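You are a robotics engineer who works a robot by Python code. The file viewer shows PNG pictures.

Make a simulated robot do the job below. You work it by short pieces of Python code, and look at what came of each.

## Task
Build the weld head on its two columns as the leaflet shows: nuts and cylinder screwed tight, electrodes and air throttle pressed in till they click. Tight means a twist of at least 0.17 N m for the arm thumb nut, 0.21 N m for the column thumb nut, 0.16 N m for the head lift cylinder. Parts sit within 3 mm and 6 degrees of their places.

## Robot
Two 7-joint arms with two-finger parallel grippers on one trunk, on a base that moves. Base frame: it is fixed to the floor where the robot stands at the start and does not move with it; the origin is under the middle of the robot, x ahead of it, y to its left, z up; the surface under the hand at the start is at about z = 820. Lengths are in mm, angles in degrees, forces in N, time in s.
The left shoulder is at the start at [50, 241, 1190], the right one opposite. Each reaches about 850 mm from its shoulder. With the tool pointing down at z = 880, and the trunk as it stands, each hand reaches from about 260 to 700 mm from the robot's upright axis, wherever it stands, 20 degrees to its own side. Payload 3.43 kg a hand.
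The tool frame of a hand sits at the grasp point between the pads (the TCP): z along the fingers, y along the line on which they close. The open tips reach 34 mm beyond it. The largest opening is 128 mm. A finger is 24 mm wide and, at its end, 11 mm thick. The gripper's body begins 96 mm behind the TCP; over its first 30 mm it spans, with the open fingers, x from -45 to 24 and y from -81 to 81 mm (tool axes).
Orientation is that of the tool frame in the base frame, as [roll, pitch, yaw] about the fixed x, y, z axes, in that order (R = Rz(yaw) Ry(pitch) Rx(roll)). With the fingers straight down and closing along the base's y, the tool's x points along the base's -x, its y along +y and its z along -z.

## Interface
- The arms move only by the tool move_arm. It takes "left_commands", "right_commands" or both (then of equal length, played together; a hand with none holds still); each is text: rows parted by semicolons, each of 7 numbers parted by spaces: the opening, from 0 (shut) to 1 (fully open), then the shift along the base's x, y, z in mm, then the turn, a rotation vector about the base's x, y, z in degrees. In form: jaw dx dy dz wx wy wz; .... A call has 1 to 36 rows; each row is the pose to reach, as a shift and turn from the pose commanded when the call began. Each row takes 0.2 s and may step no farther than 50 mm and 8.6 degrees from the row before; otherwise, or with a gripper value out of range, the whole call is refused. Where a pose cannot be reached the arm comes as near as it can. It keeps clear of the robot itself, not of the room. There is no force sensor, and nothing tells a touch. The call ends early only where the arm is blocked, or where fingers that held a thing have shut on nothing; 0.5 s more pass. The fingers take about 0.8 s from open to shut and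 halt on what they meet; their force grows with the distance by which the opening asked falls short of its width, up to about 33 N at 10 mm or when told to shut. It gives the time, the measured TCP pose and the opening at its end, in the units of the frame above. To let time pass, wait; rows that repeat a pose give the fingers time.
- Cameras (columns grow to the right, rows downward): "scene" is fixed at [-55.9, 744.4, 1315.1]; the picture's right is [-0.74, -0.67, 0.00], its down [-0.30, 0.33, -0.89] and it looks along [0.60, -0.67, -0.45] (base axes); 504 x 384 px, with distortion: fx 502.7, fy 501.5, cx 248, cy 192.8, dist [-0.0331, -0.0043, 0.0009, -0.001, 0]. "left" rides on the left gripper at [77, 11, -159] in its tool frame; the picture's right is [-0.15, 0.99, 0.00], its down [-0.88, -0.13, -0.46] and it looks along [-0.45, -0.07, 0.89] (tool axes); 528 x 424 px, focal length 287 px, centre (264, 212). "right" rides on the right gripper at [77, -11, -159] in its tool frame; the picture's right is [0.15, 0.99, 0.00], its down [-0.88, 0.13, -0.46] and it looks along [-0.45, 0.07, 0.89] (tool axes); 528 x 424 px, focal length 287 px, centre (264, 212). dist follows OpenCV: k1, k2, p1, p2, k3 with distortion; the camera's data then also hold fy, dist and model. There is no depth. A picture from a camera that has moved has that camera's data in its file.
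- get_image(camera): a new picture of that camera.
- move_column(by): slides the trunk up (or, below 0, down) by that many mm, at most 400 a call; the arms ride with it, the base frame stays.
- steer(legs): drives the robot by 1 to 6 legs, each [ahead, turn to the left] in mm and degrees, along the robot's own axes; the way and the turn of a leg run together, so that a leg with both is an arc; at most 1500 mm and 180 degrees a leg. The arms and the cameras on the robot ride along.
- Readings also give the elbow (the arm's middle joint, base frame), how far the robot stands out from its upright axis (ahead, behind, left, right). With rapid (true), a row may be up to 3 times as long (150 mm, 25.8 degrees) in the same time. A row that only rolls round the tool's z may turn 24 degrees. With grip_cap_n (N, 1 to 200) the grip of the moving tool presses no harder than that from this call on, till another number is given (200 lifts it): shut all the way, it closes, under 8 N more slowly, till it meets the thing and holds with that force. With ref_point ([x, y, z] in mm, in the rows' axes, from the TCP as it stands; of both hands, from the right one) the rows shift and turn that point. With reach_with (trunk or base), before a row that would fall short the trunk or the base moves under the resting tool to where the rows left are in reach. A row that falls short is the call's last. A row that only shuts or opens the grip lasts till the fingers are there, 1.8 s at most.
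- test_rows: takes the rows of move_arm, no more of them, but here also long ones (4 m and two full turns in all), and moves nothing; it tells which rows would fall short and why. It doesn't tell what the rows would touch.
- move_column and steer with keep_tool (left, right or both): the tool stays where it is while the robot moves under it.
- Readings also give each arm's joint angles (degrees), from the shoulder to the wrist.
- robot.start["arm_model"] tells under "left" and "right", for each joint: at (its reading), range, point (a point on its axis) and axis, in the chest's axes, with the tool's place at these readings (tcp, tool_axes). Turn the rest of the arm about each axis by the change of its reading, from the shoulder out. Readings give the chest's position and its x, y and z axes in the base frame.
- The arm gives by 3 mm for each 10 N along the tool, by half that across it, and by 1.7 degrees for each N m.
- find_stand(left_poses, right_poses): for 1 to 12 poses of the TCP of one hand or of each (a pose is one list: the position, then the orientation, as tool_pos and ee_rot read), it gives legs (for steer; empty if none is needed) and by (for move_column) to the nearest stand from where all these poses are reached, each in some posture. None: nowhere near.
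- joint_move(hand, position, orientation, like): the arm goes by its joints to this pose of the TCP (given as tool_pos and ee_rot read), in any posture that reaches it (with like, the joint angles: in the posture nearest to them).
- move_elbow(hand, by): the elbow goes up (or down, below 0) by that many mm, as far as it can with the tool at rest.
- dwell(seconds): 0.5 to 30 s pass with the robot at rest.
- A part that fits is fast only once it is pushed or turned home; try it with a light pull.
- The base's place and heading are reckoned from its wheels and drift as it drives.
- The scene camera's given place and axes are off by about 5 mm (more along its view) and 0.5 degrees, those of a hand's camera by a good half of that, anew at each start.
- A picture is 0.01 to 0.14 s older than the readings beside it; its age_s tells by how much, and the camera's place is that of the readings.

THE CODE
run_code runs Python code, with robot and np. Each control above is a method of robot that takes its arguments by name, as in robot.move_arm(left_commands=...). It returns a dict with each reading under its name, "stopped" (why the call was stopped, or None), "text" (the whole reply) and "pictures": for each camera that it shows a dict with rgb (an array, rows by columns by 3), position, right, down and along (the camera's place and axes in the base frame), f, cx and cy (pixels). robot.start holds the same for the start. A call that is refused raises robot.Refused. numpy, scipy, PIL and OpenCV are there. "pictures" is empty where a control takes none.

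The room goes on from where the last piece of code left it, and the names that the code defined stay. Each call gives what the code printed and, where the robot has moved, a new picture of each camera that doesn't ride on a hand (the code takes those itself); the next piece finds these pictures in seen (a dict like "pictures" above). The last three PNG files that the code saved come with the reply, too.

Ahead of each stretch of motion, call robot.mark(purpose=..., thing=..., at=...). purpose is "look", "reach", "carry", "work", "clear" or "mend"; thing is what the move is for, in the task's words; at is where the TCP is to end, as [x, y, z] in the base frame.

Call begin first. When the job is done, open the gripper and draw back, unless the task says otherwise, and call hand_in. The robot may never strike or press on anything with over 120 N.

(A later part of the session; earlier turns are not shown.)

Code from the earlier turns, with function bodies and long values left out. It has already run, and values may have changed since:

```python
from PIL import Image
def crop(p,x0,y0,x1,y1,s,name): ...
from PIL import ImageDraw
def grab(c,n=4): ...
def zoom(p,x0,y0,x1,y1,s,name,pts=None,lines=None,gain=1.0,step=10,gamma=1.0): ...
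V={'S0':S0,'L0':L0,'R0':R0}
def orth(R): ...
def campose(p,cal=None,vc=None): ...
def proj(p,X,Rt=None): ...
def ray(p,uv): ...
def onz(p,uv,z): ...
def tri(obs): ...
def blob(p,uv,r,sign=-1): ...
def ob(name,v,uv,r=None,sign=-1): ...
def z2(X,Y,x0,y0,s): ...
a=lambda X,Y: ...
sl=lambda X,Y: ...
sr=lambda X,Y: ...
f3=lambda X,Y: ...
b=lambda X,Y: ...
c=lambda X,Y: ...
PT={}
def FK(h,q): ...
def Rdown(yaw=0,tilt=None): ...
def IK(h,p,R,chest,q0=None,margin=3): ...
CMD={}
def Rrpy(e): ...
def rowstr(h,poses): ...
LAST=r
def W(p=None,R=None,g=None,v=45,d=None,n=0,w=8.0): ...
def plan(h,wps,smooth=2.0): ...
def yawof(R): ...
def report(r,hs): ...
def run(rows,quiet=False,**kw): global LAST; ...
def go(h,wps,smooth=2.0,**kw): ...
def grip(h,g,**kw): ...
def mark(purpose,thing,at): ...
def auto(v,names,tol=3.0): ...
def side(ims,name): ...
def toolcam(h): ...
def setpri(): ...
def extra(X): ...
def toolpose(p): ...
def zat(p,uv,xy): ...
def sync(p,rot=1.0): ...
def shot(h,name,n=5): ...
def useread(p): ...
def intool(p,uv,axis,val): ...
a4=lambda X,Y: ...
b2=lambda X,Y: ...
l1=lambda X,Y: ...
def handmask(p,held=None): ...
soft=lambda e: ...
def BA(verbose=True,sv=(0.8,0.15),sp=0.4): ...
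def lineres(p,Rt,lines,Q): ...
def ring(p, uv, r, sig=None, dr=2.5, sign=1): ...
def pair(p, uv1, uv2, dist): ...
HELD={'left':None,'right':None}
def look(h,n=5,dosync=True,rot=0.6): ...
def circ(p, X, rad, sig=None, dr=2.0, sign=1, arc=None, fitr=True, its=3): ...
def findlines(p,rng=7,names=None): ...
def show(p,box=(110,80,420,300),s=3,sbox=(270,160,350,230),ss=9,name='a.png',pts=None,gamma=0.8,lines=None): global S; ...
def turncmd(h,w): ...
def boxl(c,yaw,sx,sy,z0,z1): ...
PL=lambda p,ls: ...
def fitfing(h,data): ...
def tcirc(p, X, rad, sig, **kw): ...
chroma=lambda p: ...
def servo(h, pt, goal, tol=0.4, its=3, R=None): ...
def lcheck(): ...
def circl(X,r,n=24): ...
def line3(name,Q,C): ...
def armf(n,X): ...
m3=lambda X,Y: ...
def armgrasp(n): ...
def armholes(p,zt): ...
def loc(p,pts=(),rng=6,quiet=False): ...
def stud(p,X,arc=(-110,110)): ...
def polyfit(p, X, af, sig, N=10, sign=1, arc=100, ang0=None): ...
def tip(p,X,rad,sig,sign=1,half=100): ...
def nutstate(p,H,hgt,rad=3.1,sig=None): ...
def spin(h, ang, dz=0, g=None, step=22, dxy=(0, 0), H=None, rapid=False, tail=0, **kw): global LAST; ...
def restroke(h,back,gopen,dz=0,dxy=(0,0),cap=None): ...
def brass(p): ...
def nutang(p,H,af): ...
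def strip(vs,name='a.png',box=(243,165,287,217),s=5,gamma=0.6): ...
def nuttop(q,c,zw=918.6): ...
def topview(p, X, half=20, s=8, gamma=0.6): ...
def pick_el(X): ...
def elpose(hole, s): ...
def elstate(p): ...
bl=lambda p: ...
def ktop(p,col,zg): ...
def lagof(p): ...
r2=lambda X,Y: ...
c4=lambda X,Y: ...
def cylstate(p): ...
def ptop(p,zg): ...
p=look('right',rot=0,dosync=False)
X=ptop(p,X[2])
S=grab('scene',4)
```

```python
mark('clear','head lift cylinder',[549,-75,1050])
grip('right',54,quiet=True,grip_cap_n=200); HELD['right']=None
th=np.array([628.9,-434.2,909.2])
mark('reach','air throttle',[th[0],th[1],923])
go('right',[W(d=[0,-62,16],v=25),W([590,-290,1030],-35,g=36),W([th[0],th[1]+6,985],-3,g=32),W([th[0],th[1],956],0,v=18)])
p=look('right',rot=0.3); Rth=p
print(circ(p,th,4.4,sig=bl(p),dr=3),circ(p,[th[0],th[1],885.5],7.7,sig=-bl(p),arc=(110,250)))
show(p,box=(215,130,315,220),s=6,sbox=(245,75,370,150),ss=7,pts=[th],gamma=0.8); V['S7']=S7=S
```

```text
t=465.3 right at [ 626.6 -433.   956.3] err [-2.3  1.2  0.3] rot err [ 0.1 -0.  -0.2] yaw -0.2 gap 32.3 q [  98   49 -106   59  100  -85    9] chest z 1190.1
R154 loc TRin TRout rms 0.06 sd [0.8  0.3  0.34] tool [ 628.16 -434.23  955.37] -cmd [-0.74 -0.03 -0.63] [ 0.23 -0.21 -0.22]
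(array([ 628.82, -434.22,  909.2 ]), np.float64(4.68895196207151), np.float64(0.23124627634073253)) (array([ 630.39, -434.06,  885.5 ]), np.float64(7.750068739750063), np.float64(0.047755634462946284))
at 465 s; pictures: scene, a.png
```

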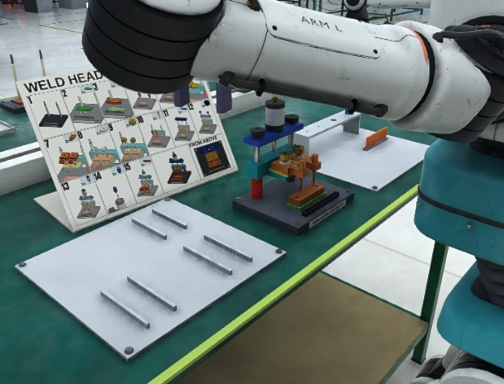

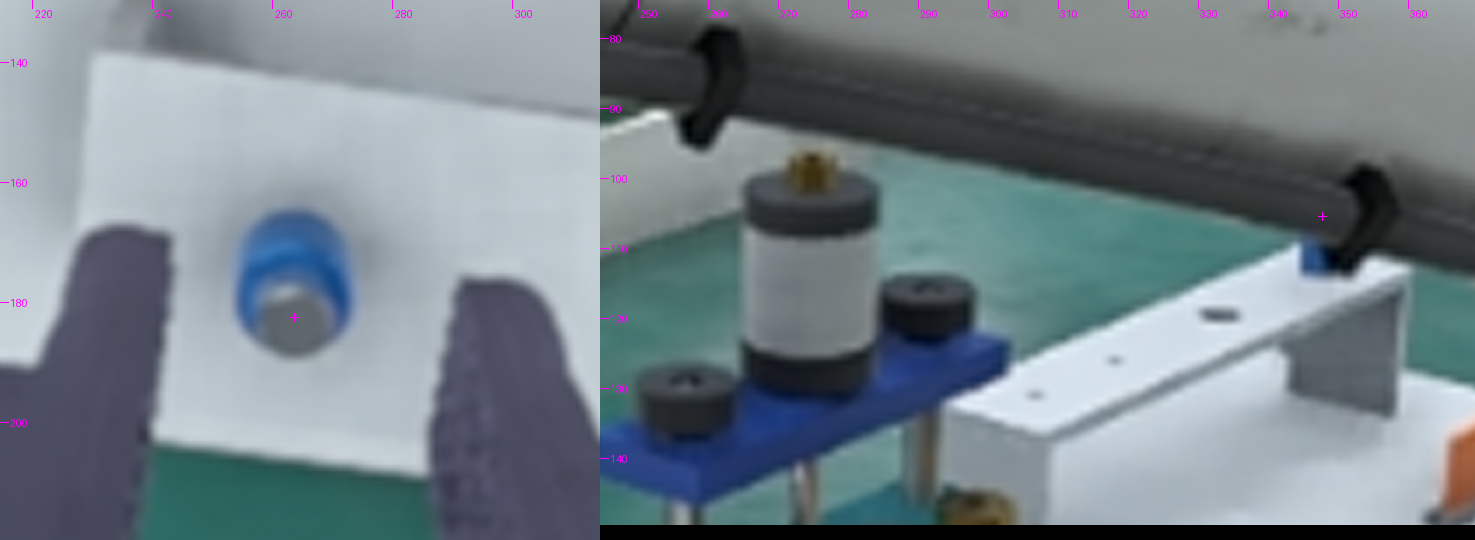

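```python
go('right',[W([629.6,-434.8,924],0,g=28,v=12)],quiet=True)
grip('right',0)
assert 12<LAST['right_finger_gap']<18
p=look('right',rot=0.1); pt0=p; zt=toolpose(p)[1][2]-909.2; print(zt)
HELD['right']=[((-9,9),(-9,9),(zt,zt+36))]
port=np.array([549.0,-14.2,1037.6])
mark('carry','air throttle',[549,-15,1076])
go('right',[W(d=[0,0,32],v=16),W([575,-190,1125]),W([550,-28,1135]),W([549,-15,1122],0,v=15)])
p=look('right',rot=0.3); Rt,tt=toolpose(p); Rc=toolcam('right')
print(circ(p,port,2.8,sig=p['rgbf'][...,0],dr=2.5),circ(p,port-[0,0,10],19.5,sig=p['rgbf'][...,1],arc=(120,240),sign=0))
S=grab('scene',4)
side([zoom(q,238,140,292,215,8,None,gamma=0.7,pts=[proj(q,np.array([0,0.75,zt]),Rc),proj(q,port)],lines=[proj(q,circl([0,0.75,zt+23.7],7.7),Rc)]) for q in(pt0,p)]+[zoom(S,250,55,305,125,8,None,gamma=0.7)],'a.png')
```

```text
t=467.6 right at [ 629.4 -434.2  925. ] err [-0.2  0.6  1. ] rot err [0.2 0.  0.3] yaw 0.3 gap 14.5 q [  94   48 -105   57   99  -82    8] chest z 1190.0
R155 loc TRout rms 0.05 sd [0.8  0.29 0.78] tool [ 630.02 -434.89  924.71] -cmd [ 0.42 -0.09  0.71] [ 0.23 -0.03  0.26]
15.514550101206396
t=471.3 right at [ 550.3  -13.8 1122.4] err [1.3 1.2 0.4] rot err [-0.2  0.3  0.2] yaw 0.2 gap 14.5 q [115   8 -97  70 115 -96  61] chest z 1189.9
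R156 loc TLin TLout TLf TLb TRin BL BR BF rms 0.07 sd [0.4  0.28 0.23] tool [ 550.94  -14.85 1121.86] -cmd [ 1.94  0.15 -0.14] [-0.06  0.21  0.24]
(array([ 549.72,  -13.86, 1037.6 ]), np.float64(2.5811485337205298), np.float64(0.05054115623677897)) (array([ 546.35,  -14.55, 1027.6 ]), np.float64(18.091602086621364), np.float64(0.10191518487525461))
at 471 s; pictures: scene, a.png
```

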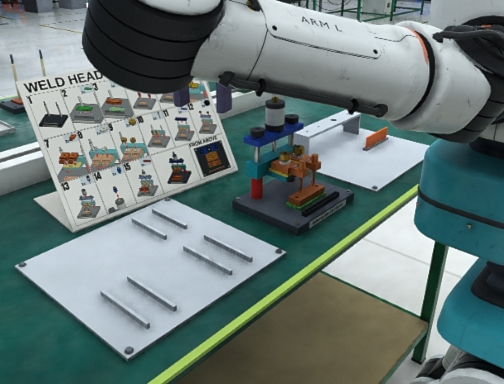

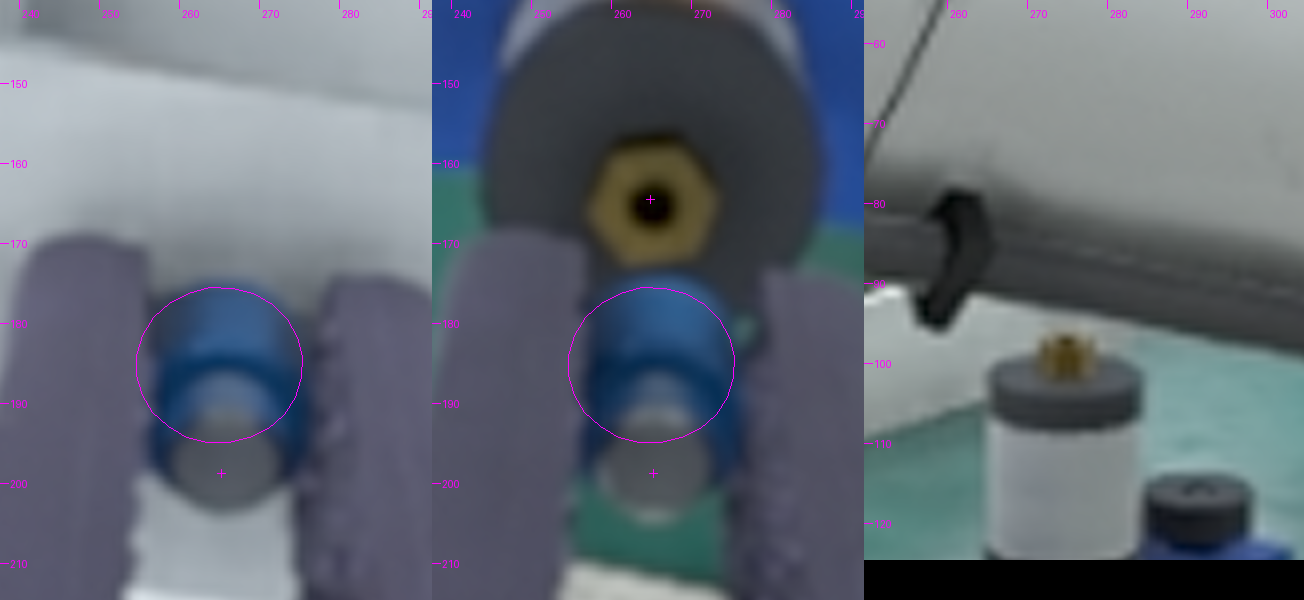

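```python
for q in(pt0,p): print(tcirc(q,[0.8,0.9,zt+23.7],7.7,-bl(q),arc=(125,235),fitr=False),tcirc(q,[0.8,0.9,zt],4.5,bl(q),arc=(-130,130),sign=0))
port=np.array([549.6,-13.9,1037.8]); Tb=np.array([1.15,0.9,zt+23.7])
tg=port-Rdown(0)@Tb
go('right',[W(tg+[0,0,22],0,v=14),W(tg+[0,0,15.5],v=6)],quiet=True)
p=look('right',rot=0); Rt,tt=toolpose(p); print('body bottom',Rt@Tb+tt)
def capoff(p): return circ(p,port-[0,0,10],19.4,sig=bl(p),arc=(-50,50),fitr=False)
S=grab('scene',6)
side([zoom(p,228,140,302,215,7,None,gamma=0.7,pts=[proj(p,port)],lines=[proj(p,circl(port-[0,0,10],19.4))]),zoom(S,260,80,290,110,16,None,gamma=0.7,pts=[proj(S,port),proj(S,Rt@Tb+tt)])],'a.png')
```

```text
(array([ 0.44,  0.79, 39.21]), np.float64(7.699901622366266), np.float64(0.1957798459783002)) (array([ 1.1 ,  0.91, 15.51]), np.float64(4.621365099921143), np.float64(0.12710523180500075))
(array([ 1.34,  0.64, 39.21]), np.float64(7.69990676748958), np.float64(0.16270557247104925)) (array([ 0.42,  0.98, 15.51]), np.float64(4.972149949880648), np.float64(0.08003070645004125))
R157 loc TLin TLf TLb TRin BL BR BF rms 0.09 sd [0.37 0.28 0.21] tool [ 550.67  -14.37 1092.75] -cmd [-0.08  0.43  0.24] [-0.07  0.22  0.23]
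body bottom [ 549.37  -13.52 1053.54]
at 473 s; pictures: scene, a.png
```

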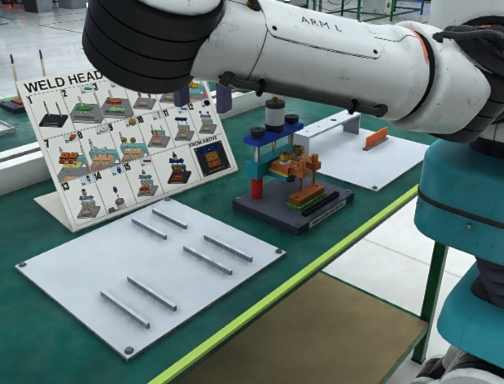

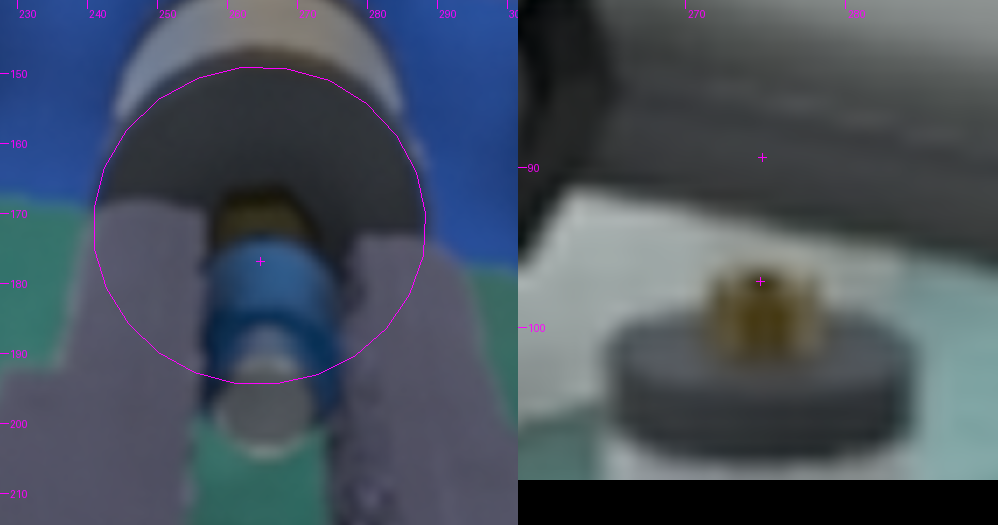

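```python
mark('work','air throttle',tg)
p0=p
go('right',[W(d=[0,-0.3,-3],n=1),W(d=[0,0,-10.5],v=3)],smooth=1.5)
p=look('right',rot=0,dosync=False); Rt,tt=toolpose(p); print('body bottom',Rt@Tb+tt)
S=grab('scene',6)
side([zoom(q,240,155,290,215,7,None,gamma=0.7,pts=[proj(q,port)]) for q in(p0,p)]+[zoom(S,260,82,290,110,15,None,gamma=0.7)],'a.png')
```

```text
t=474.1 right at [ 550.7  -14.4 1079.4] err [0.03 0.27 0.15] rot err [-0.2  0.3  0.2] yaw 0.2 gap 14.5 q [111  10 -98  74 112 -92  63] chest z 1189.9
R158 loc TLin TLf TLb TRin BL BR BF rms 0.09 sd [0.35 0.26 0.2 ] tool [ 550.6   -14.79 1078.96] -cmd [-0.08 -0.12 -0.29] [-0.06  0.2   0.2 ]
body bottom [ 549.31  -13.93 1039.74]
at 474 s; pictures: scene, a.png
```

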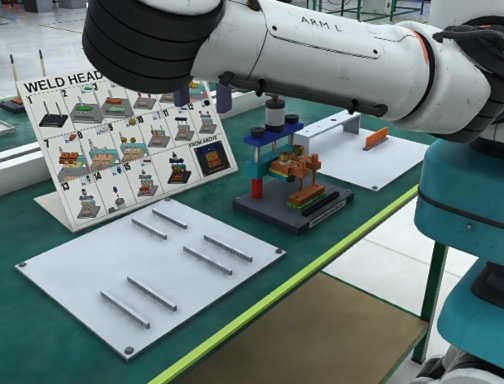

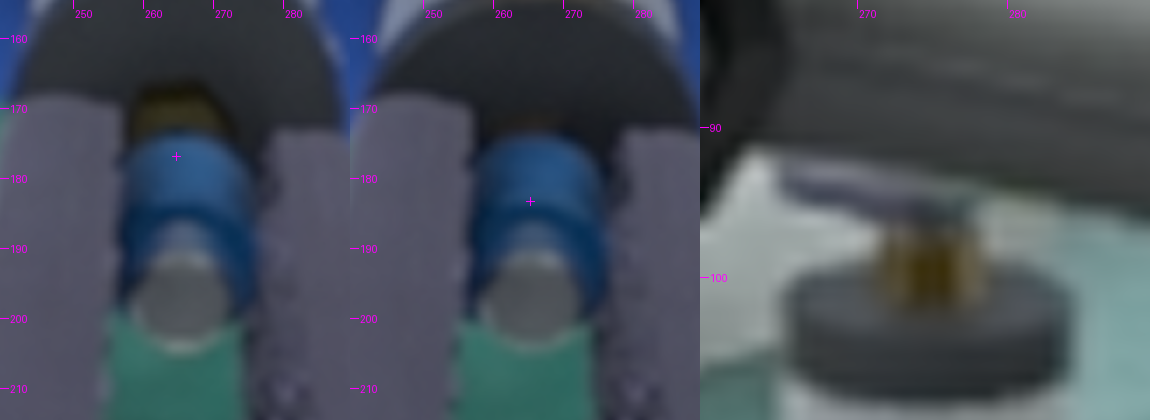

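```python
go('right',[W(d=[0,0,-8],v=2.5)],smooth=1)
p1=look('right',rot=0,dosync=False); Rt,tt=toolpose(p1); print('body bottom',Rt@Tb+tt); zs=tt[2]
go('right',[W(d=[0,0,zs+3.3-CMD['right']['p'][2]],v=4)],smooth=1)
p=look('right',rot=0,dosync=False); Rt,tt=toolpose(p); print('body bottom',Rt@Tb+tt)
side([zoom(q,235,145,295,215,6,None,gamma=0.7) for q in(p0,p1,p)],'a.png')
```

```text
t=475.4 right at [ 550.8  -15.4 1076.7] err [ 0.13 -0.73  5.45] rot err [ 0.1 -0.2 -0.3] yaw -0.3 gap 14.5 q [111  10 -98  75 111 -91  64] chest z 1190.0
R159 loc TLin TLf TLb TRin BL BR BF rms 0.08 sd [0.36 0.26 0.19] tool [ 550.28  -14.38 1076.71] -cmd [-0.4   0.29  5.46] [ 0.12 -0.29 -0.26]
body bottom [ 549.33  -13.39 1037.49]
t=476.4 right at [ 550.9  -15.4 1076.7] err [ 0.23 -0.73 -3.31] rot err [ 0.1 -0.1 -0.3] yaw -0.3 gap 14.5 q [ 112   10 -100   75  112  -90   64] chest z 1188.6
R160 loc TLin TLf TLb TRin BL BR BF rms 0.07 sd [0.36 0.26 0.19] tool [ 550.61  -14.43 1076.88] -cmd [-0.06  0.24 -3.13] [ 0.14 -0.14 -0.21]
body bottom [ 549.56  -13.43 1037.66]
at 476 s; pictures: scene, a.png
```

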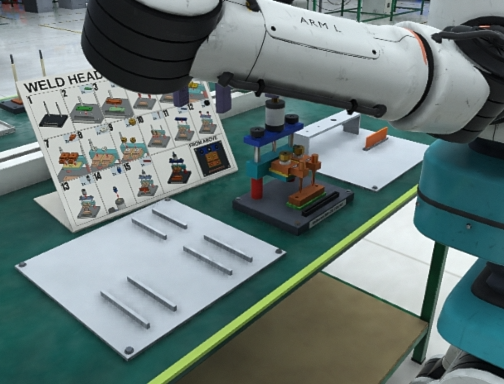

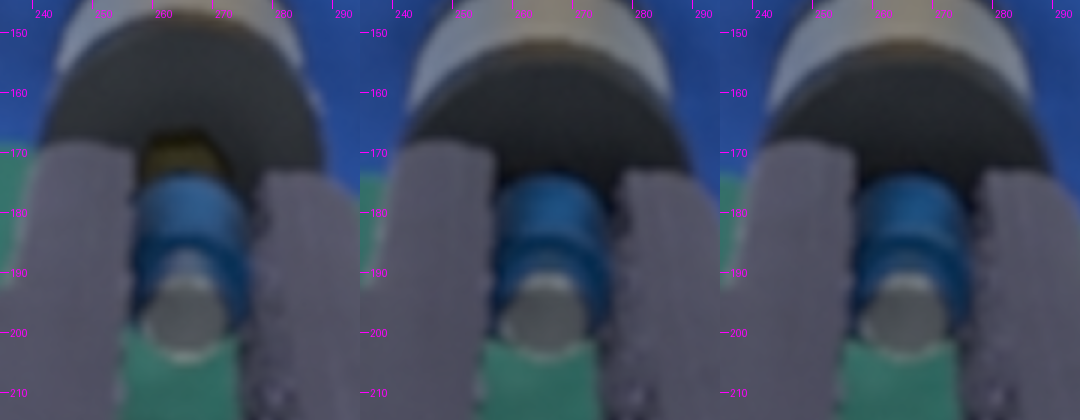

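```python
mark('clear','air throttle',[545,-15,1112])
go('right',[W(d=[0,0,-3.1],n=1)],smooth=1,quiet=True)
grip('right',28,quiet=True); HELD['right']=None
sc=(PT['shield -y']+PT['shield +y'])/2; print(sc)
mark('reach','orange shield',[sc[0],sc[1],879])
go('right',[W(d=[-3,0,36],v=25),W([535,-140,1100],25),W([sc[0],sc[1]+10,950],86,g=24),W([sc[0],sc[1],910],90,v=18)])
p=look('right',rot=0.3); Rsh=p
S=grab('scene',6)
side([zoom(p,215,55,325,265,4,None,step=20,pts=[proj(p,PT[n]) for n in('shield -y','shield +y')]),zoom(S,235,70,400,200,6,None,step=20)],'a.png')
ims=[]
for v in('L12','L40'):
    for y in(-70,42):
        q=V[v]; k=np.arange(-12*16,12*16)/16; X=[426.5,y,848.5]
        im=topview(q,X,12,16,0.5); d=ImageDraw.Draw(im)
        for j in range(-10,11,2): d.text((2,192-j*16-5),str(X[0]+j),fill=(255,0,255)); d.line([0,192-j*16,4,192-j*16],fill=(255,0,255)); d.text((192-j*16-6,372),str(X[1]+j),fill=(255,0,255))
        ims.append(im)
side(ims,'b.png')
```

```text
[ 528.87 -424.1   859.1 ]
t=481.8 right at [ 528.9 -424.3  908.6] err [ 0.03 -0.2  -1.4 ] rot err [ 0.  -0.1  0.1] yaw 90.1 gap 25.8 q [  96   68 -105   91   92  -80  -67] chest z 1189.4
R161 loc TRout TRf rms 0.01 sd [0.47 0.15 0.69] tool [ 528.45 -423.32  908.31] -cmd [-0.42  0.79 -1.69] [-0.01 -0.21  0.22]
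at 482 s; pictures: scene, a.png, b.png
```

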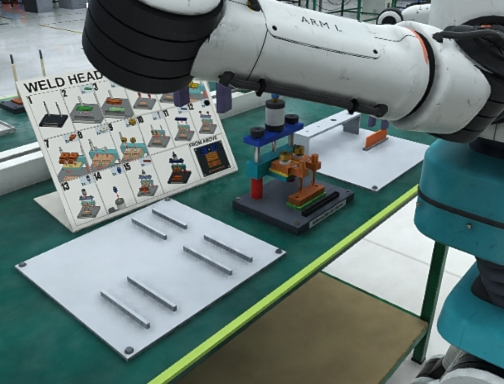

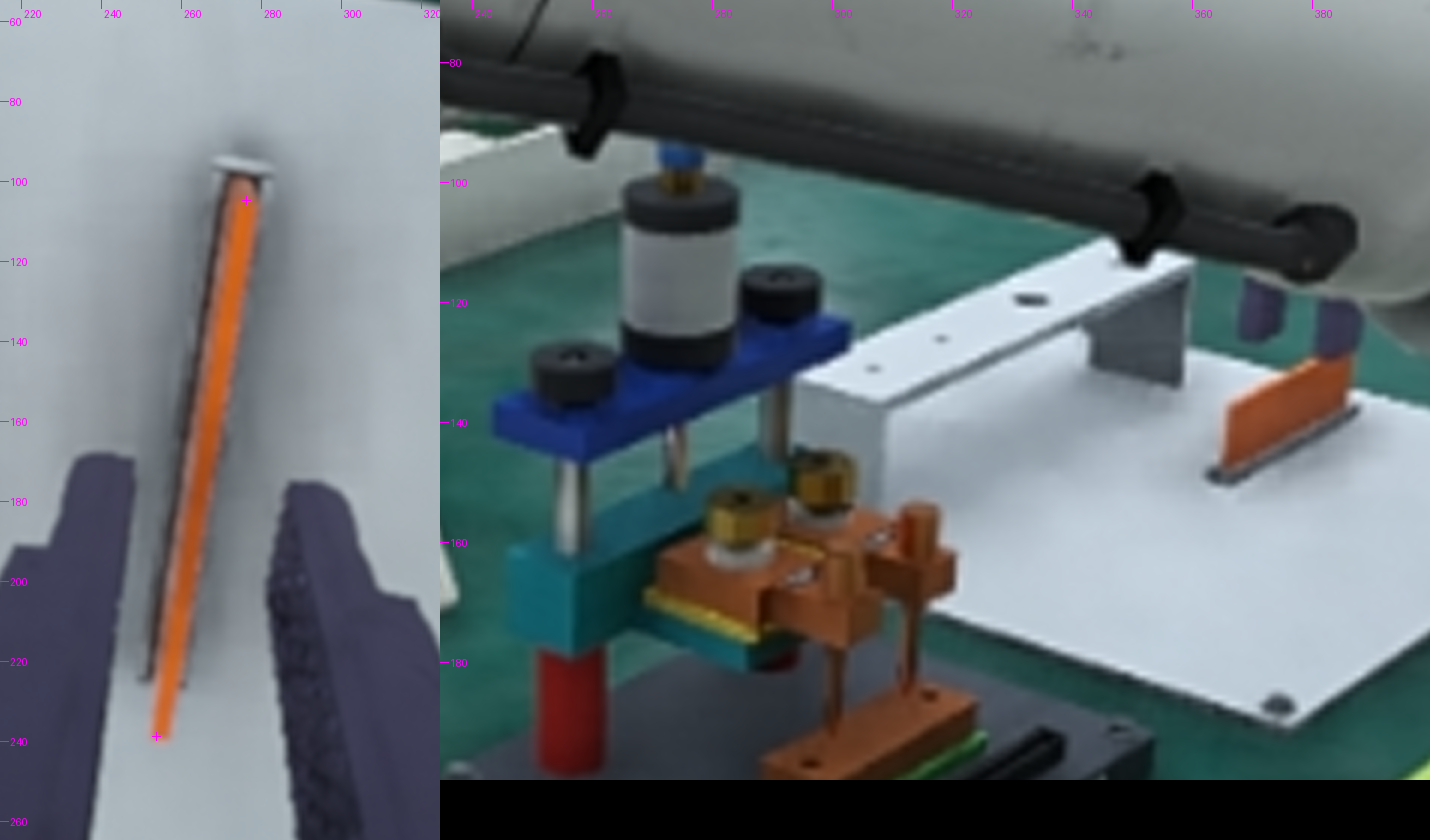

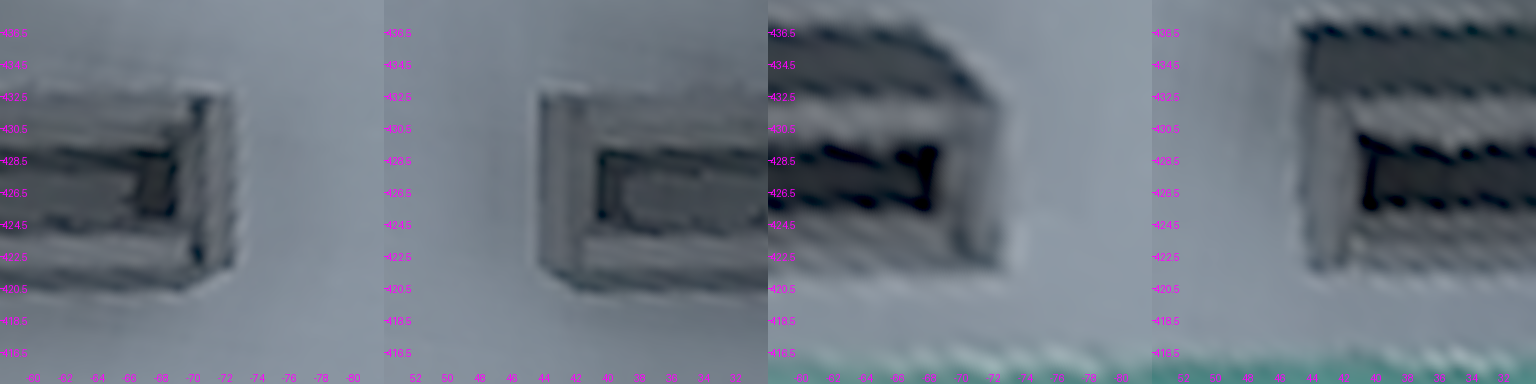

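```python
Pg=np.array([529.5,-424.1,879.0])
mark('reach','orange shield',Pg)
go('right',[W(Pg,90,g=18,v=15)])
grip('right',0)
print(LAST['right_finger_gap'])
HELD['right']=None
Rg=look('right',rot=0,dosync=False)
pts=[PT['shield -y'],PT['shield +y']]
show(Rg,box=(120,100,420,400),s=3,sbox=(300,100,420,200),ss=6,pts=pts)
```

```text
t=482.9 right at [ 528.8 -424.3  880.4] err [-0.7 -0.2  1.4] rot err [-0.1  0.  -0.1] yaw 89.9 gap 18.6 q [  92   66 -106   89   91  -76  -67] chest z 1189.5
t=483.7 right at [ 528.8 -424.3  880.1] err [-0.7 -0.2  1.1] rot err [-0.1  0.  -0.1] yaw 89.9 gap 2.9 q [  92   66 -106   89   91  -76  -67] chest z 1189.4
2.9
R162 loc TRout TRf rms 0.02 sd [0.5  0.11 0.66] tool [ 530.14 -423.7   880.36] -cmd [0.64 0.4  1.36] [ 0.05  0.01 -0.15]
at 484 s; pictures: scene, a.png
```

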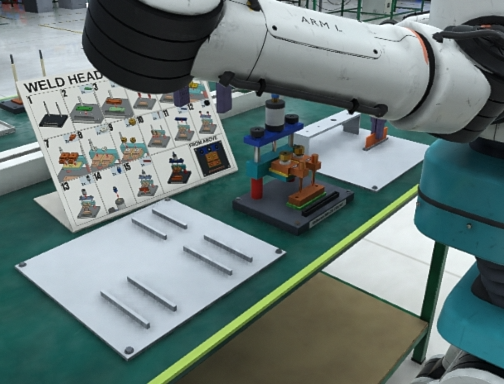

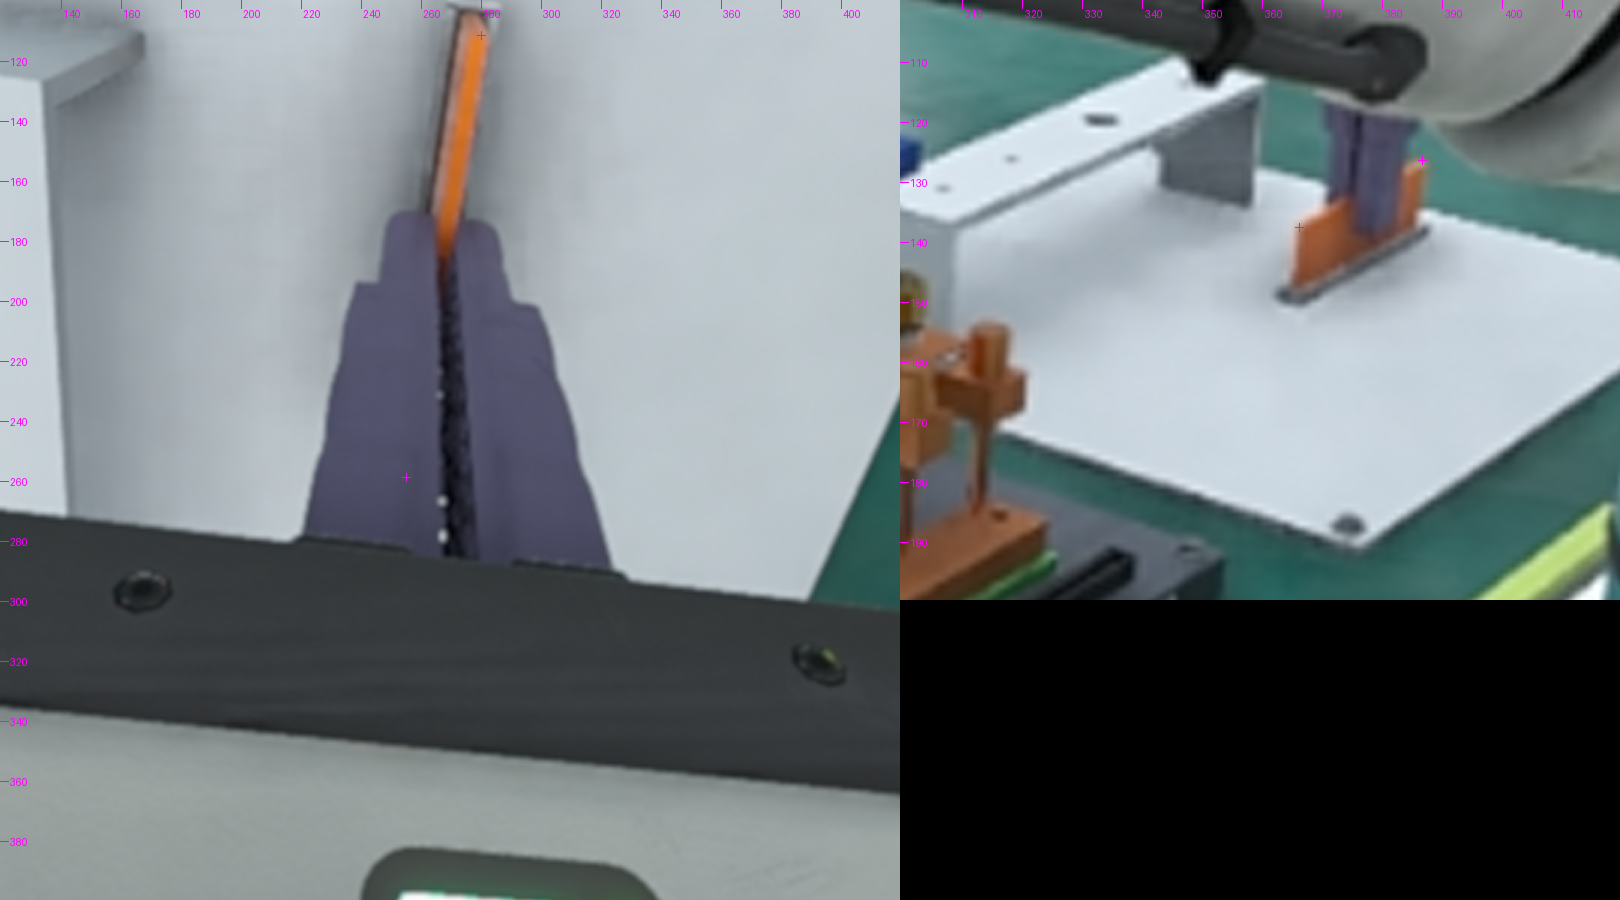

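```python
ims=[]
for nm in ['R160','R161','R162']:
    p=V[nm]
    for k in ['shield +y','shield -y']:
        u,v=proj(p,PT[k]); print(nm,k,u,v, p['position'])
        if 20<u<500 and 10<v<400: ims.append(zoom(p,u-20,v-25,u+20,v+25,9,None,pts=[(u,v)],step=5))
side(ims,'a.png')
zoom(S,355,115,395,155,20,'b.png',pts=[proj(S,PT[k]) for k in ['shield +y','shield -y']],step=5)
```

```text
R160 shield +y -33.58483674826027 71.62433126078702 [ 473.1  -25.  1235.5]
R160 shield -y -137.05154165569132 55.89943722900904 [ 473.1  -25.  1235.5]
R161 shield +y 253.80644218996943 238.66985301016592 [ 539.6 -501.3 1067. ]
R161 shield -y 276.3480187014882 104.77157940413984 [ 539.6 -501.3 1067. ]
R162 shield +y 255.12784483659985 258.8446526811195 [ 540.8 -501.4 1039.3]
R162 shield -y 280.1687600964756 111.47337741798191 [ 540.8 -501.4 1039.3]
at 484 s; pictures: a.png, b.png
```

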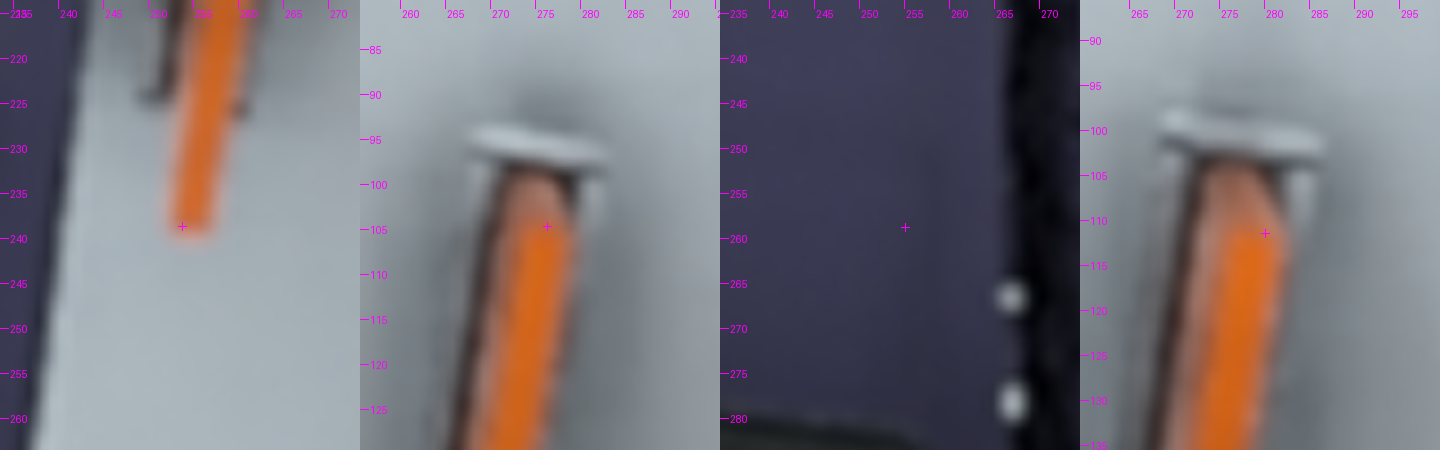

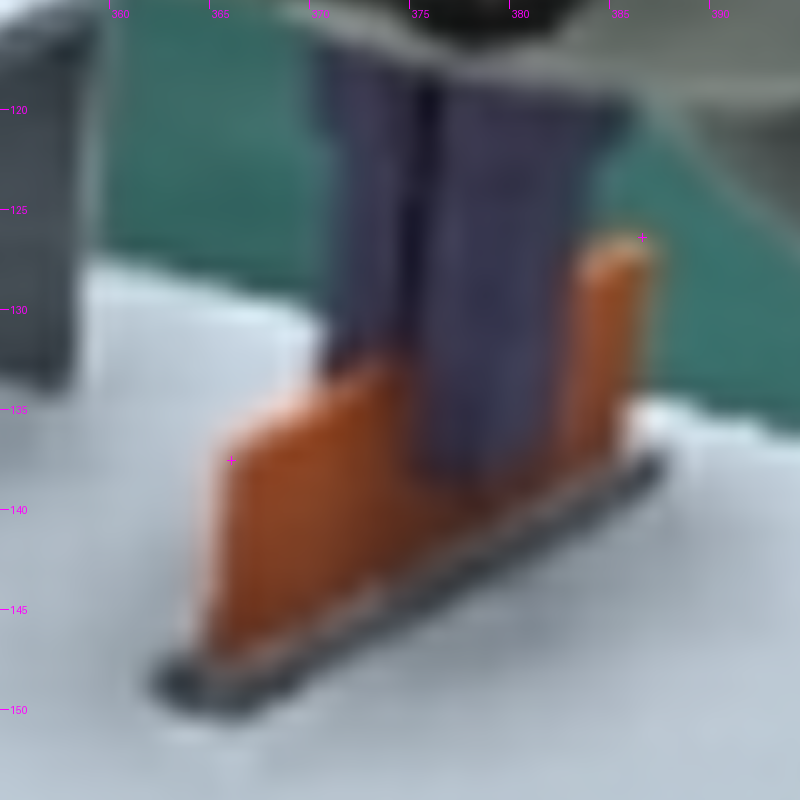

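```python
for z in (858.5,859.2,860):
    a=onz(V['R161'],(275.7,104.6),z); b=onz(V['R161'],(254.5,239.6),z); c=onz(Rg,(278.9,111.2),z)
    print(z,a,b,c,'len',np.linalg.norm(a-b),'mid',(a+b)/2)
Rt,tt=toolpose(Rg); print(tt)
print('near end in tool',intool(Rg,(278.9,111.2),2,tt[2]-859.2))
print('bottom near', onz(Rg,(276.3,103.2),824.5), intool(Rg,(276.3,103.2),2,tt[2]-824.5))
```

```text
858.5 [ 528.92 -478.75  858.5 ] [ 528.5  -368.69  858.5 ] [ 529.21 -478.72  858.5 ] len 110.06097557029604 mid [ 528.71 -423.72  858.5 ]
859.2 [ 528.96 -478.83  859.2 ] [ 528.54 -369.14  859.2 ] [ 529.26 -478.81  859.2 ] len 109.69065325042942 mid [ 528.75 -423.98  859.2 ]
860 [ 529.01 -478.91  860.  ] [ 528.59 -369.65  860.  ] [ 529.32 -478.92  860.  ] len 109.26742774201057 mid [ 528.8  -424.28  860.  ]
[ 530.14 -423.7   880.36]
near end in tool [55.13  0.73 21.16]
bottom near [ 529.44 -479.4   824.5 ] [55.75  0.55 55.86]
at 484 s; pictures: none, as the robot has not moved
```

```python
for uv in [(248,174),(246,193),(238,195),(229,235),(220,278),(287,178),(290,200),(300,203),(312,245),(323,289)]:
    print(uv,intool(Rg,uv,0,12.0))
Ph=np.array([427.9,-14.1,914.0])
wps=[W(d=(0,0,22),v=14),W((515,-405,935),v=35),W((427,-190,935),v=45),W((426.5,-50,924),v=40),W(Ph,v=18)]
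rows=plan('right',wps,2.0)
for r_ in rows: print(r_[0])
print(robot.test_rows(right_commands=rowstr('right',rows))['text'])
L=grab('left',3); Image.fromarray(L['rgb']).resize((1056,848)).save('a.png')
```

```text
(248, 174) [ 12.   -12.69  25.17]
(246, 193) [ 12.   -12.37  -6.93]
(238, 195) [ 12.   -16.65 -11.18]
(229, 235) [ 12.   -17.23 -53.69]
(220, 278) [ 12.   -17.39 -81.46]
(287, 178) [12.   14.15 27.97]
(290, 200) [12.   13.1  -8.51]
(300, 203) [ 12.    18.67 -10.83]
(312, 245) [ 12.    18.94 -53.5 ]
(323, 289) [ 12.    18.54 -81.14]
[ 529.5  -424.1   882.53]
[ 528.95 -423.38  892.85]
[ 523.82 -416.42  912.16]
[ 511.99 -394.73  928.92]
[ 496.5 -359.8  935. ]
[ 479.98 -319.44  935.  ]
[ 463.46 -279.09  935.  ]
[ 446.94 -238.73  935.  ]
[ 433.41 -198.68  934.45]
[ 427.25 -159.41  932.53]
[ 426.75 -120.72  929.56]
[426.63 -82.45 926.49]
[426.77 -51.46 922.88]
[427.26 -30.43 918.55]
[427.73 -18.47 915.22]
[427.9 -14.1 914. ]
every row is in reach
at 484 s; pictures: scene, a.png
```

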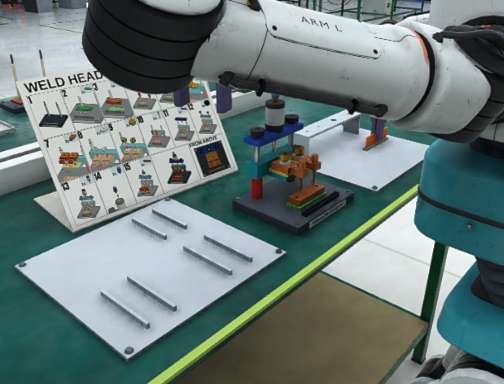

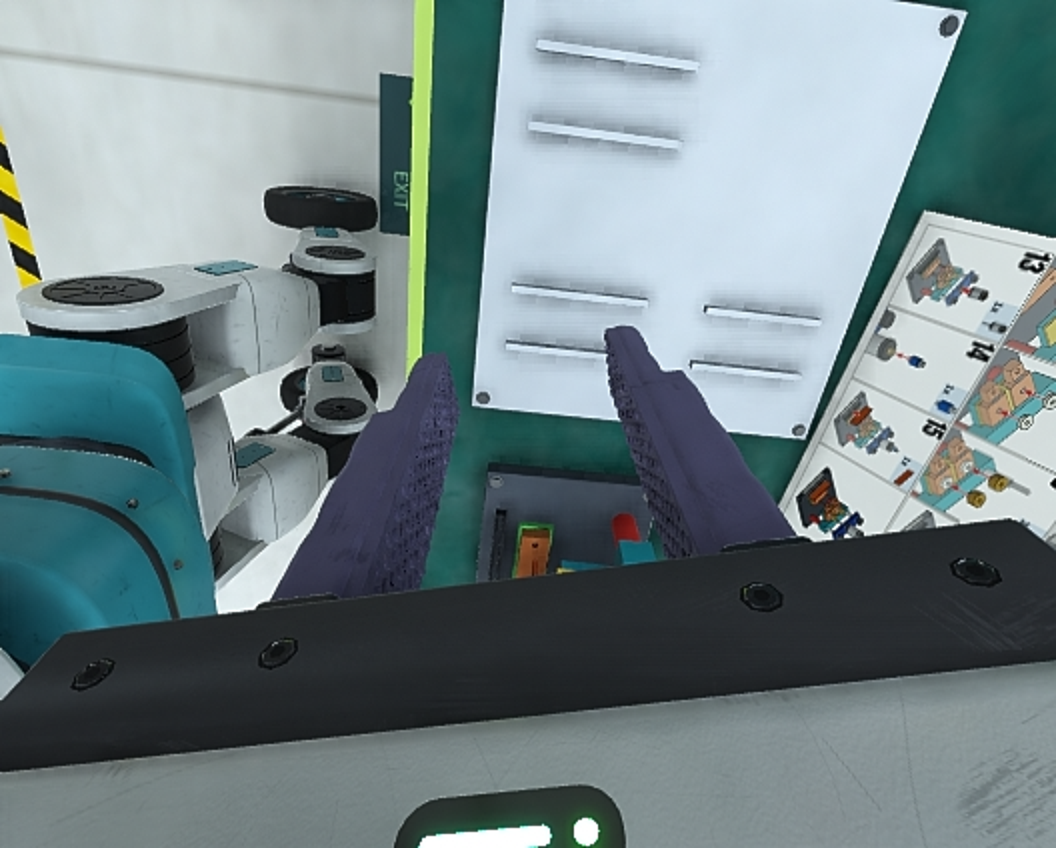

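```python
Ph=np.array([427.4,-14.1,913.0])
mark('carry','orange shield',(427.9,-14.1,895.5))
wps=[W(d=(0,0,28),v=14),W((515,-405,935),v=35),W((424,-190,935),v=45),W((423,-50,924),v=40),W(Ph,v=18)]
go('right',wps)
Rh=grab('right',4)
S=grab('scene',4)
side([zoom(Rh,120,40,420,300,3,None,step=20,gamma=0.7),zoom(S,260,90,370,230,6,None,gamma=0.7)],'a.png')
```

```text
t=487.4 right at [427.7 -14.2 914.5] err [ 0.3 -0.1  1.5] rot err [-0.1  0.  -0.1] yaw 89.9 gap 2.9 q [  94   16 -101  108   90  -80    2] chest z 1189.4
at 487 s; pictures: scene, a.png
```

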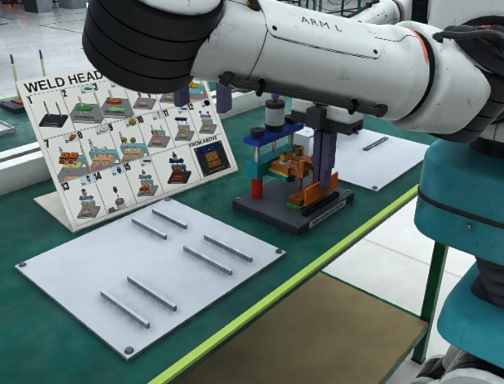

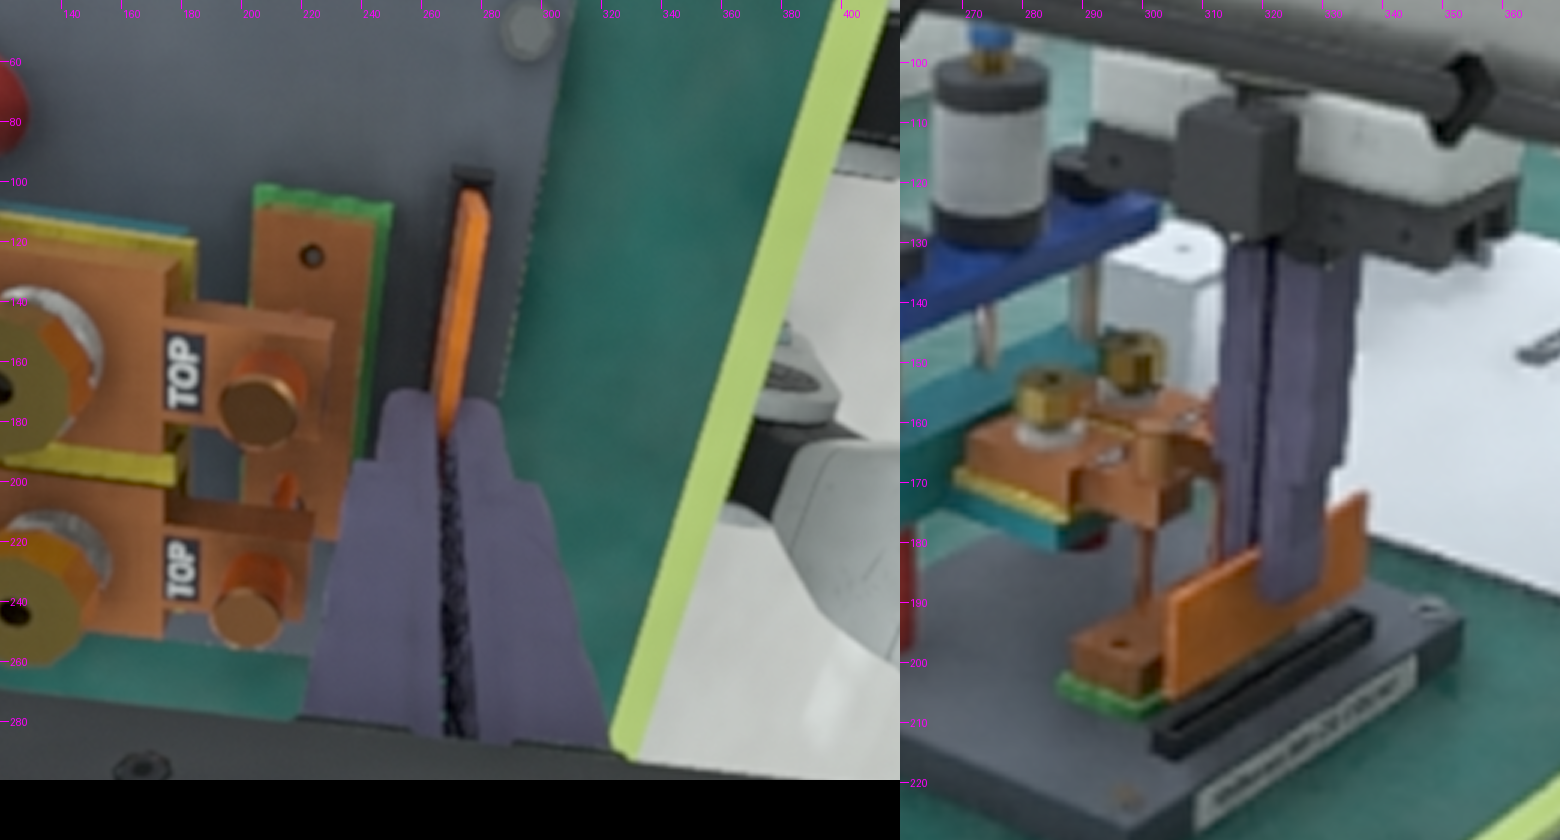

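```python
HELD['right']=[((-56,56),(-2,3.5),(20,57))]
Rh=look('right',n=8,rot=0,dosync=True)
Rt,tt=toolpose(Rh)
slot=boxl((427.2,-14.25),0,10.7,117.1,839.5,848.7)
shc=tt+Rt@np.array([0.15,0.7,0])
shb=boxl(shc,0,4,110,tt[2]-55.9,tt[2]-21.2)
S=grab('scene',8)
side([zoom(Rh,255,88,295,178,10,None,step=5,gamma=0.5),zoom(Rh,255,88,295,178,10,None,step=5,gamma=0.5,lines=[proj(Rh,l) for l in [slot[1]]+shb]),zoom(S,295,165,345,222,14,None,step=5,gamma=0.6,lines=[proj(S,l) for l in [slot[1]]+shb])],'a.png')
print(shc)
```

```text
R163 loc BL BR BF BB h1 rms 0.10 sd [0.13 0.12 0.2 ] tool [428.3  -13.05 915.03] -cmd [0.9  1.05 2.03] [-0.01 -0.02 -0.21]
[427.6  -13.19 915.03]
at 487 s; pictures: a.png
```

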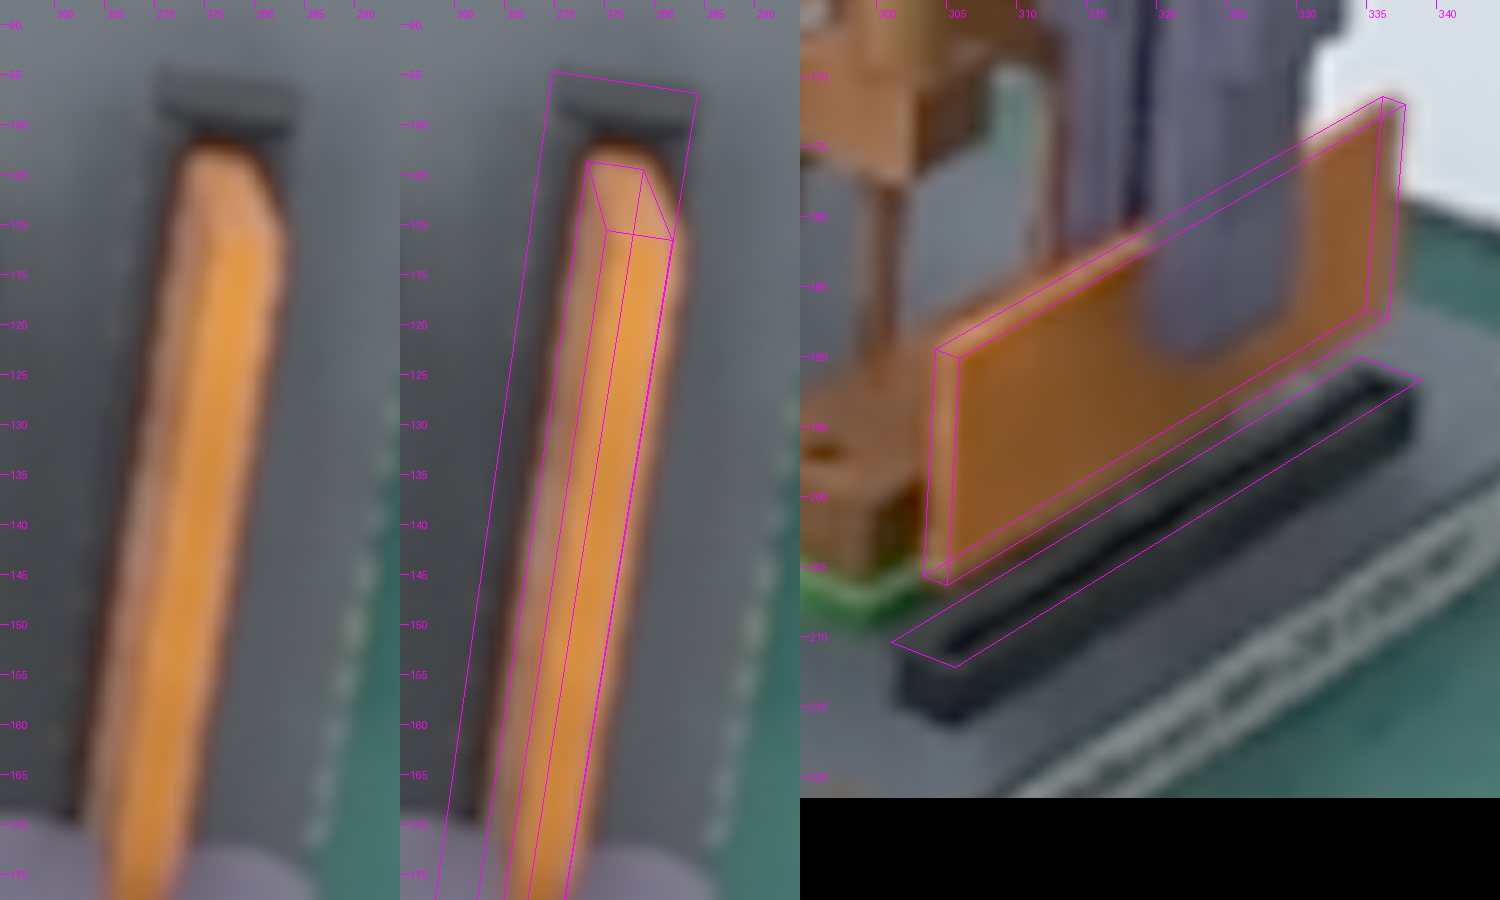

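```python
from scipy.ndimage import map_coordinates
def prof(p,A,B,n=61):
    X=np.linspace(A,B,n); uv=proj(p,X); 
    return X,np.stack([map_coordinates(p['rgbf'][...,c],[uv[:,1],uv[:,0]],order=3) for c in range(3)],1)
zb=tt[2]-55.9
X,c=prof(Rh,(427.5,-74,zb),(427.5,-64,zb),21)
print('bottom plane'); [print(round(x[1],1),np.round(k),round(k@[.3,.59,.11])) for x,k in zip(X,c)]
X,c=prof(Rh,(427.5,-72,tt[2]-21.2),(427.5,-65,tt[2]-21.2),15)
print('top plane'); [print(round(x[1],1),np.round(k),round(k@[.3,.59,.11])) for x,k in zip(X,c)]
X,c=prof(Rh,(427.3,-77,848.7),(427.3,-67,848.7),21)
print('rim plane'); [print(round(x[1],1),np.round(k),round(k@[.3,.59,.11])) for x,k in zip(X,c)]
X,c=prof(Rh,(419,-71,848.7),(436,-71,848.7),35)
print('rim x'); [print(round(x[0],1),round(k@[.3,.59,.11]),end='; ') for x,k in zip(X,c)]
X,c=prof(Rh,(422,-68.6,zb),(433,-68.6,zb),23)
print('\nshield x'); [print(round(x[0],1),round(k@[.3,.59,.11]),end='; ') for x,k in zip(X,c)]
```

```text
bottom plane
-74.0 [33. 36. 41.] 35
-73.5 [28. 30. 34.] 30
-73.0 [28. 29. 32.] 29
-72.5 [28. 29. 31.] 29
-72.0 [24. 25. 26.] 25
-71.5 [18. 18. 19.] 18
-71.0 [12. 12. 14.] 13
-70.5 [11.  9.  9.] 10
-70.0 [15.  6.  4.] 9
-69.5 [32. 10.  4.] 16
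-69.0 [65. 28. 13.] 38
-68.5 [103.  50.  27.] 64
-68.0 [132.  67.  36.] 83
-67.5 [147.  74.  38.] 92
-67.0 [150.  74.  37.] 93
-66.5 [149.  73.  36.] 92
-66.0 [146.  72.  37.] 90
-65.5 [143.  71.  37.] 89
-65.0 [140.  68.  36.] 86
-64.5 [135.  65.  34.] 83
-64.0 [132.  62.  31.] 79
top plane
-72.0 [70. 34. 19.] 43
-71.5 [106.  54.  30.] 67
-71.0 [135.  71.  40.] 87
-70.5 [156.  83.  46.] 101
-70.0 [167.  89.  48.] 108
-69.5 [170.  89.  46.] 108
-69.0 [173.  88.  42.] 108
-68.5 [179.  89.  38.] 110
-68.0 [185.  89.  32.] 112
-67.5 [190.  89.  26.] 112
-67.0 [193.  90.  22.] 113
-66.5 [195.  90.  20.] 114
-66.0 [196.  91.  19.] 115
-65.5 [198.  92.  19.] 116
-65.0 [199.  92.  19.] 116
rim plane
-77.0 [45. 51. 59.] 50
-76.5 [44. 51. 58.] 50
-76.0 [44. 50. 57.] 49
-75.5 [44. 50. 56.] 49
-75.0 [44. 50. 56.] 49
-74.5 [43. 49. 55.] 48
-74.0 [42. 46. 53.] 46
-73.5 [37. 41. 46.] 40
-73.0 [31. 34. 38.] 33
-72.5 [28. 30. 33.] 29
-72.0 [28. 29. 32.] 29
-71.5 [27. 28. 30.] 28
-71.0 [23. 24. 25.] 24
-70.5 [17. 17. 19.] 17
-70.0 [12. 12. 13.] 12
-69.5 [11.  8.  9.] 9
-69.0 [14.  6.  4.] 8
-68.5 [29. 10.  3.] 15
-68.0 [59. 26. 13.] 34
-67.5 [95. 47. 27.] 60
-67.0 [125.  65.  38.] 80
rim x
419.0 44; 419.5 44; 420.0 44; 420.5 43; 421.0 40; 421.5 33; 422.0 27; 422.5 24; 423.0 24; 423.5 25; 424.0 25; 424.5 25; 425.0 25; 425.5 25; 426.0 24; 426.5 24; 427.0 24; 427.5 24; 428.0 24; 428.5 25; 429.0 25; 429.5 25; 430.0 25; 430.5 24; 431.0 24; 431.5 25; 432.0 30; 432.5 37; 433.0 43; 433.5 44; 434.0 45; 434.5 45; 435.0 46; 435.5 47; 436.0 48; 
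shield x
422.0 32; 422.5 27; 423.0 22; 423.5 18; 424.0 15; 424.5 20; 425.0 32; 425.5 45; 426.0 54; 426.5 57; 427.0 57; 427.5 59; 428.0 59; 428.5 53; 429.0 42; 429.5 27; 430.0 18; 430.5 16; 431.0 20; 431.5 23; 432.0 25; 432.5 28; 433.0 32;
at 487 s; pictures: none, as the robot has not moved
```

```python
go('right',[W((428.0,-14.25,909),v=4),W((428.0,-14.25,899.5),v=3)],smooth=1.0)
Ri=look('right',n=6,rot=0,dosync=False)
Rt,tt=toolpose(Ri)
shc=tt+Rt@np.array([0.3,0.85,0]); shb=boxl(shc,0,4,110,tt[2]-55.9,tt[2]-21.2)
S=grab('scene',8)
side([zoom(Ri,255,88,295,178,10,None,step=5,gamma=0.5),zoom(S,295,165,345,222,14,None,step=5,gamma=0.6)],'a.png')
print(shc)
```

```text
t=488.9 right at [427.7 -14.9 898.9] err [-0.3  -0.65 -0.6 ] rot err [ 0.3  0.1 -0.2] yaw 89.8 gap 2.9 q [  92   16 -102  108   88  -78    2] chest z 1189.3
R164 loc BR BF BB h1 rms 0.11 sd [0.11 0.12 0.26] tool [427.41 -14.61 899.04] -cmd [-0.59 -0.36 -0.46] [ 0.35 -0.04 -0.16]
[426.56 -14.91 899.04]
at 489 s; pictures: scene, a.png
```

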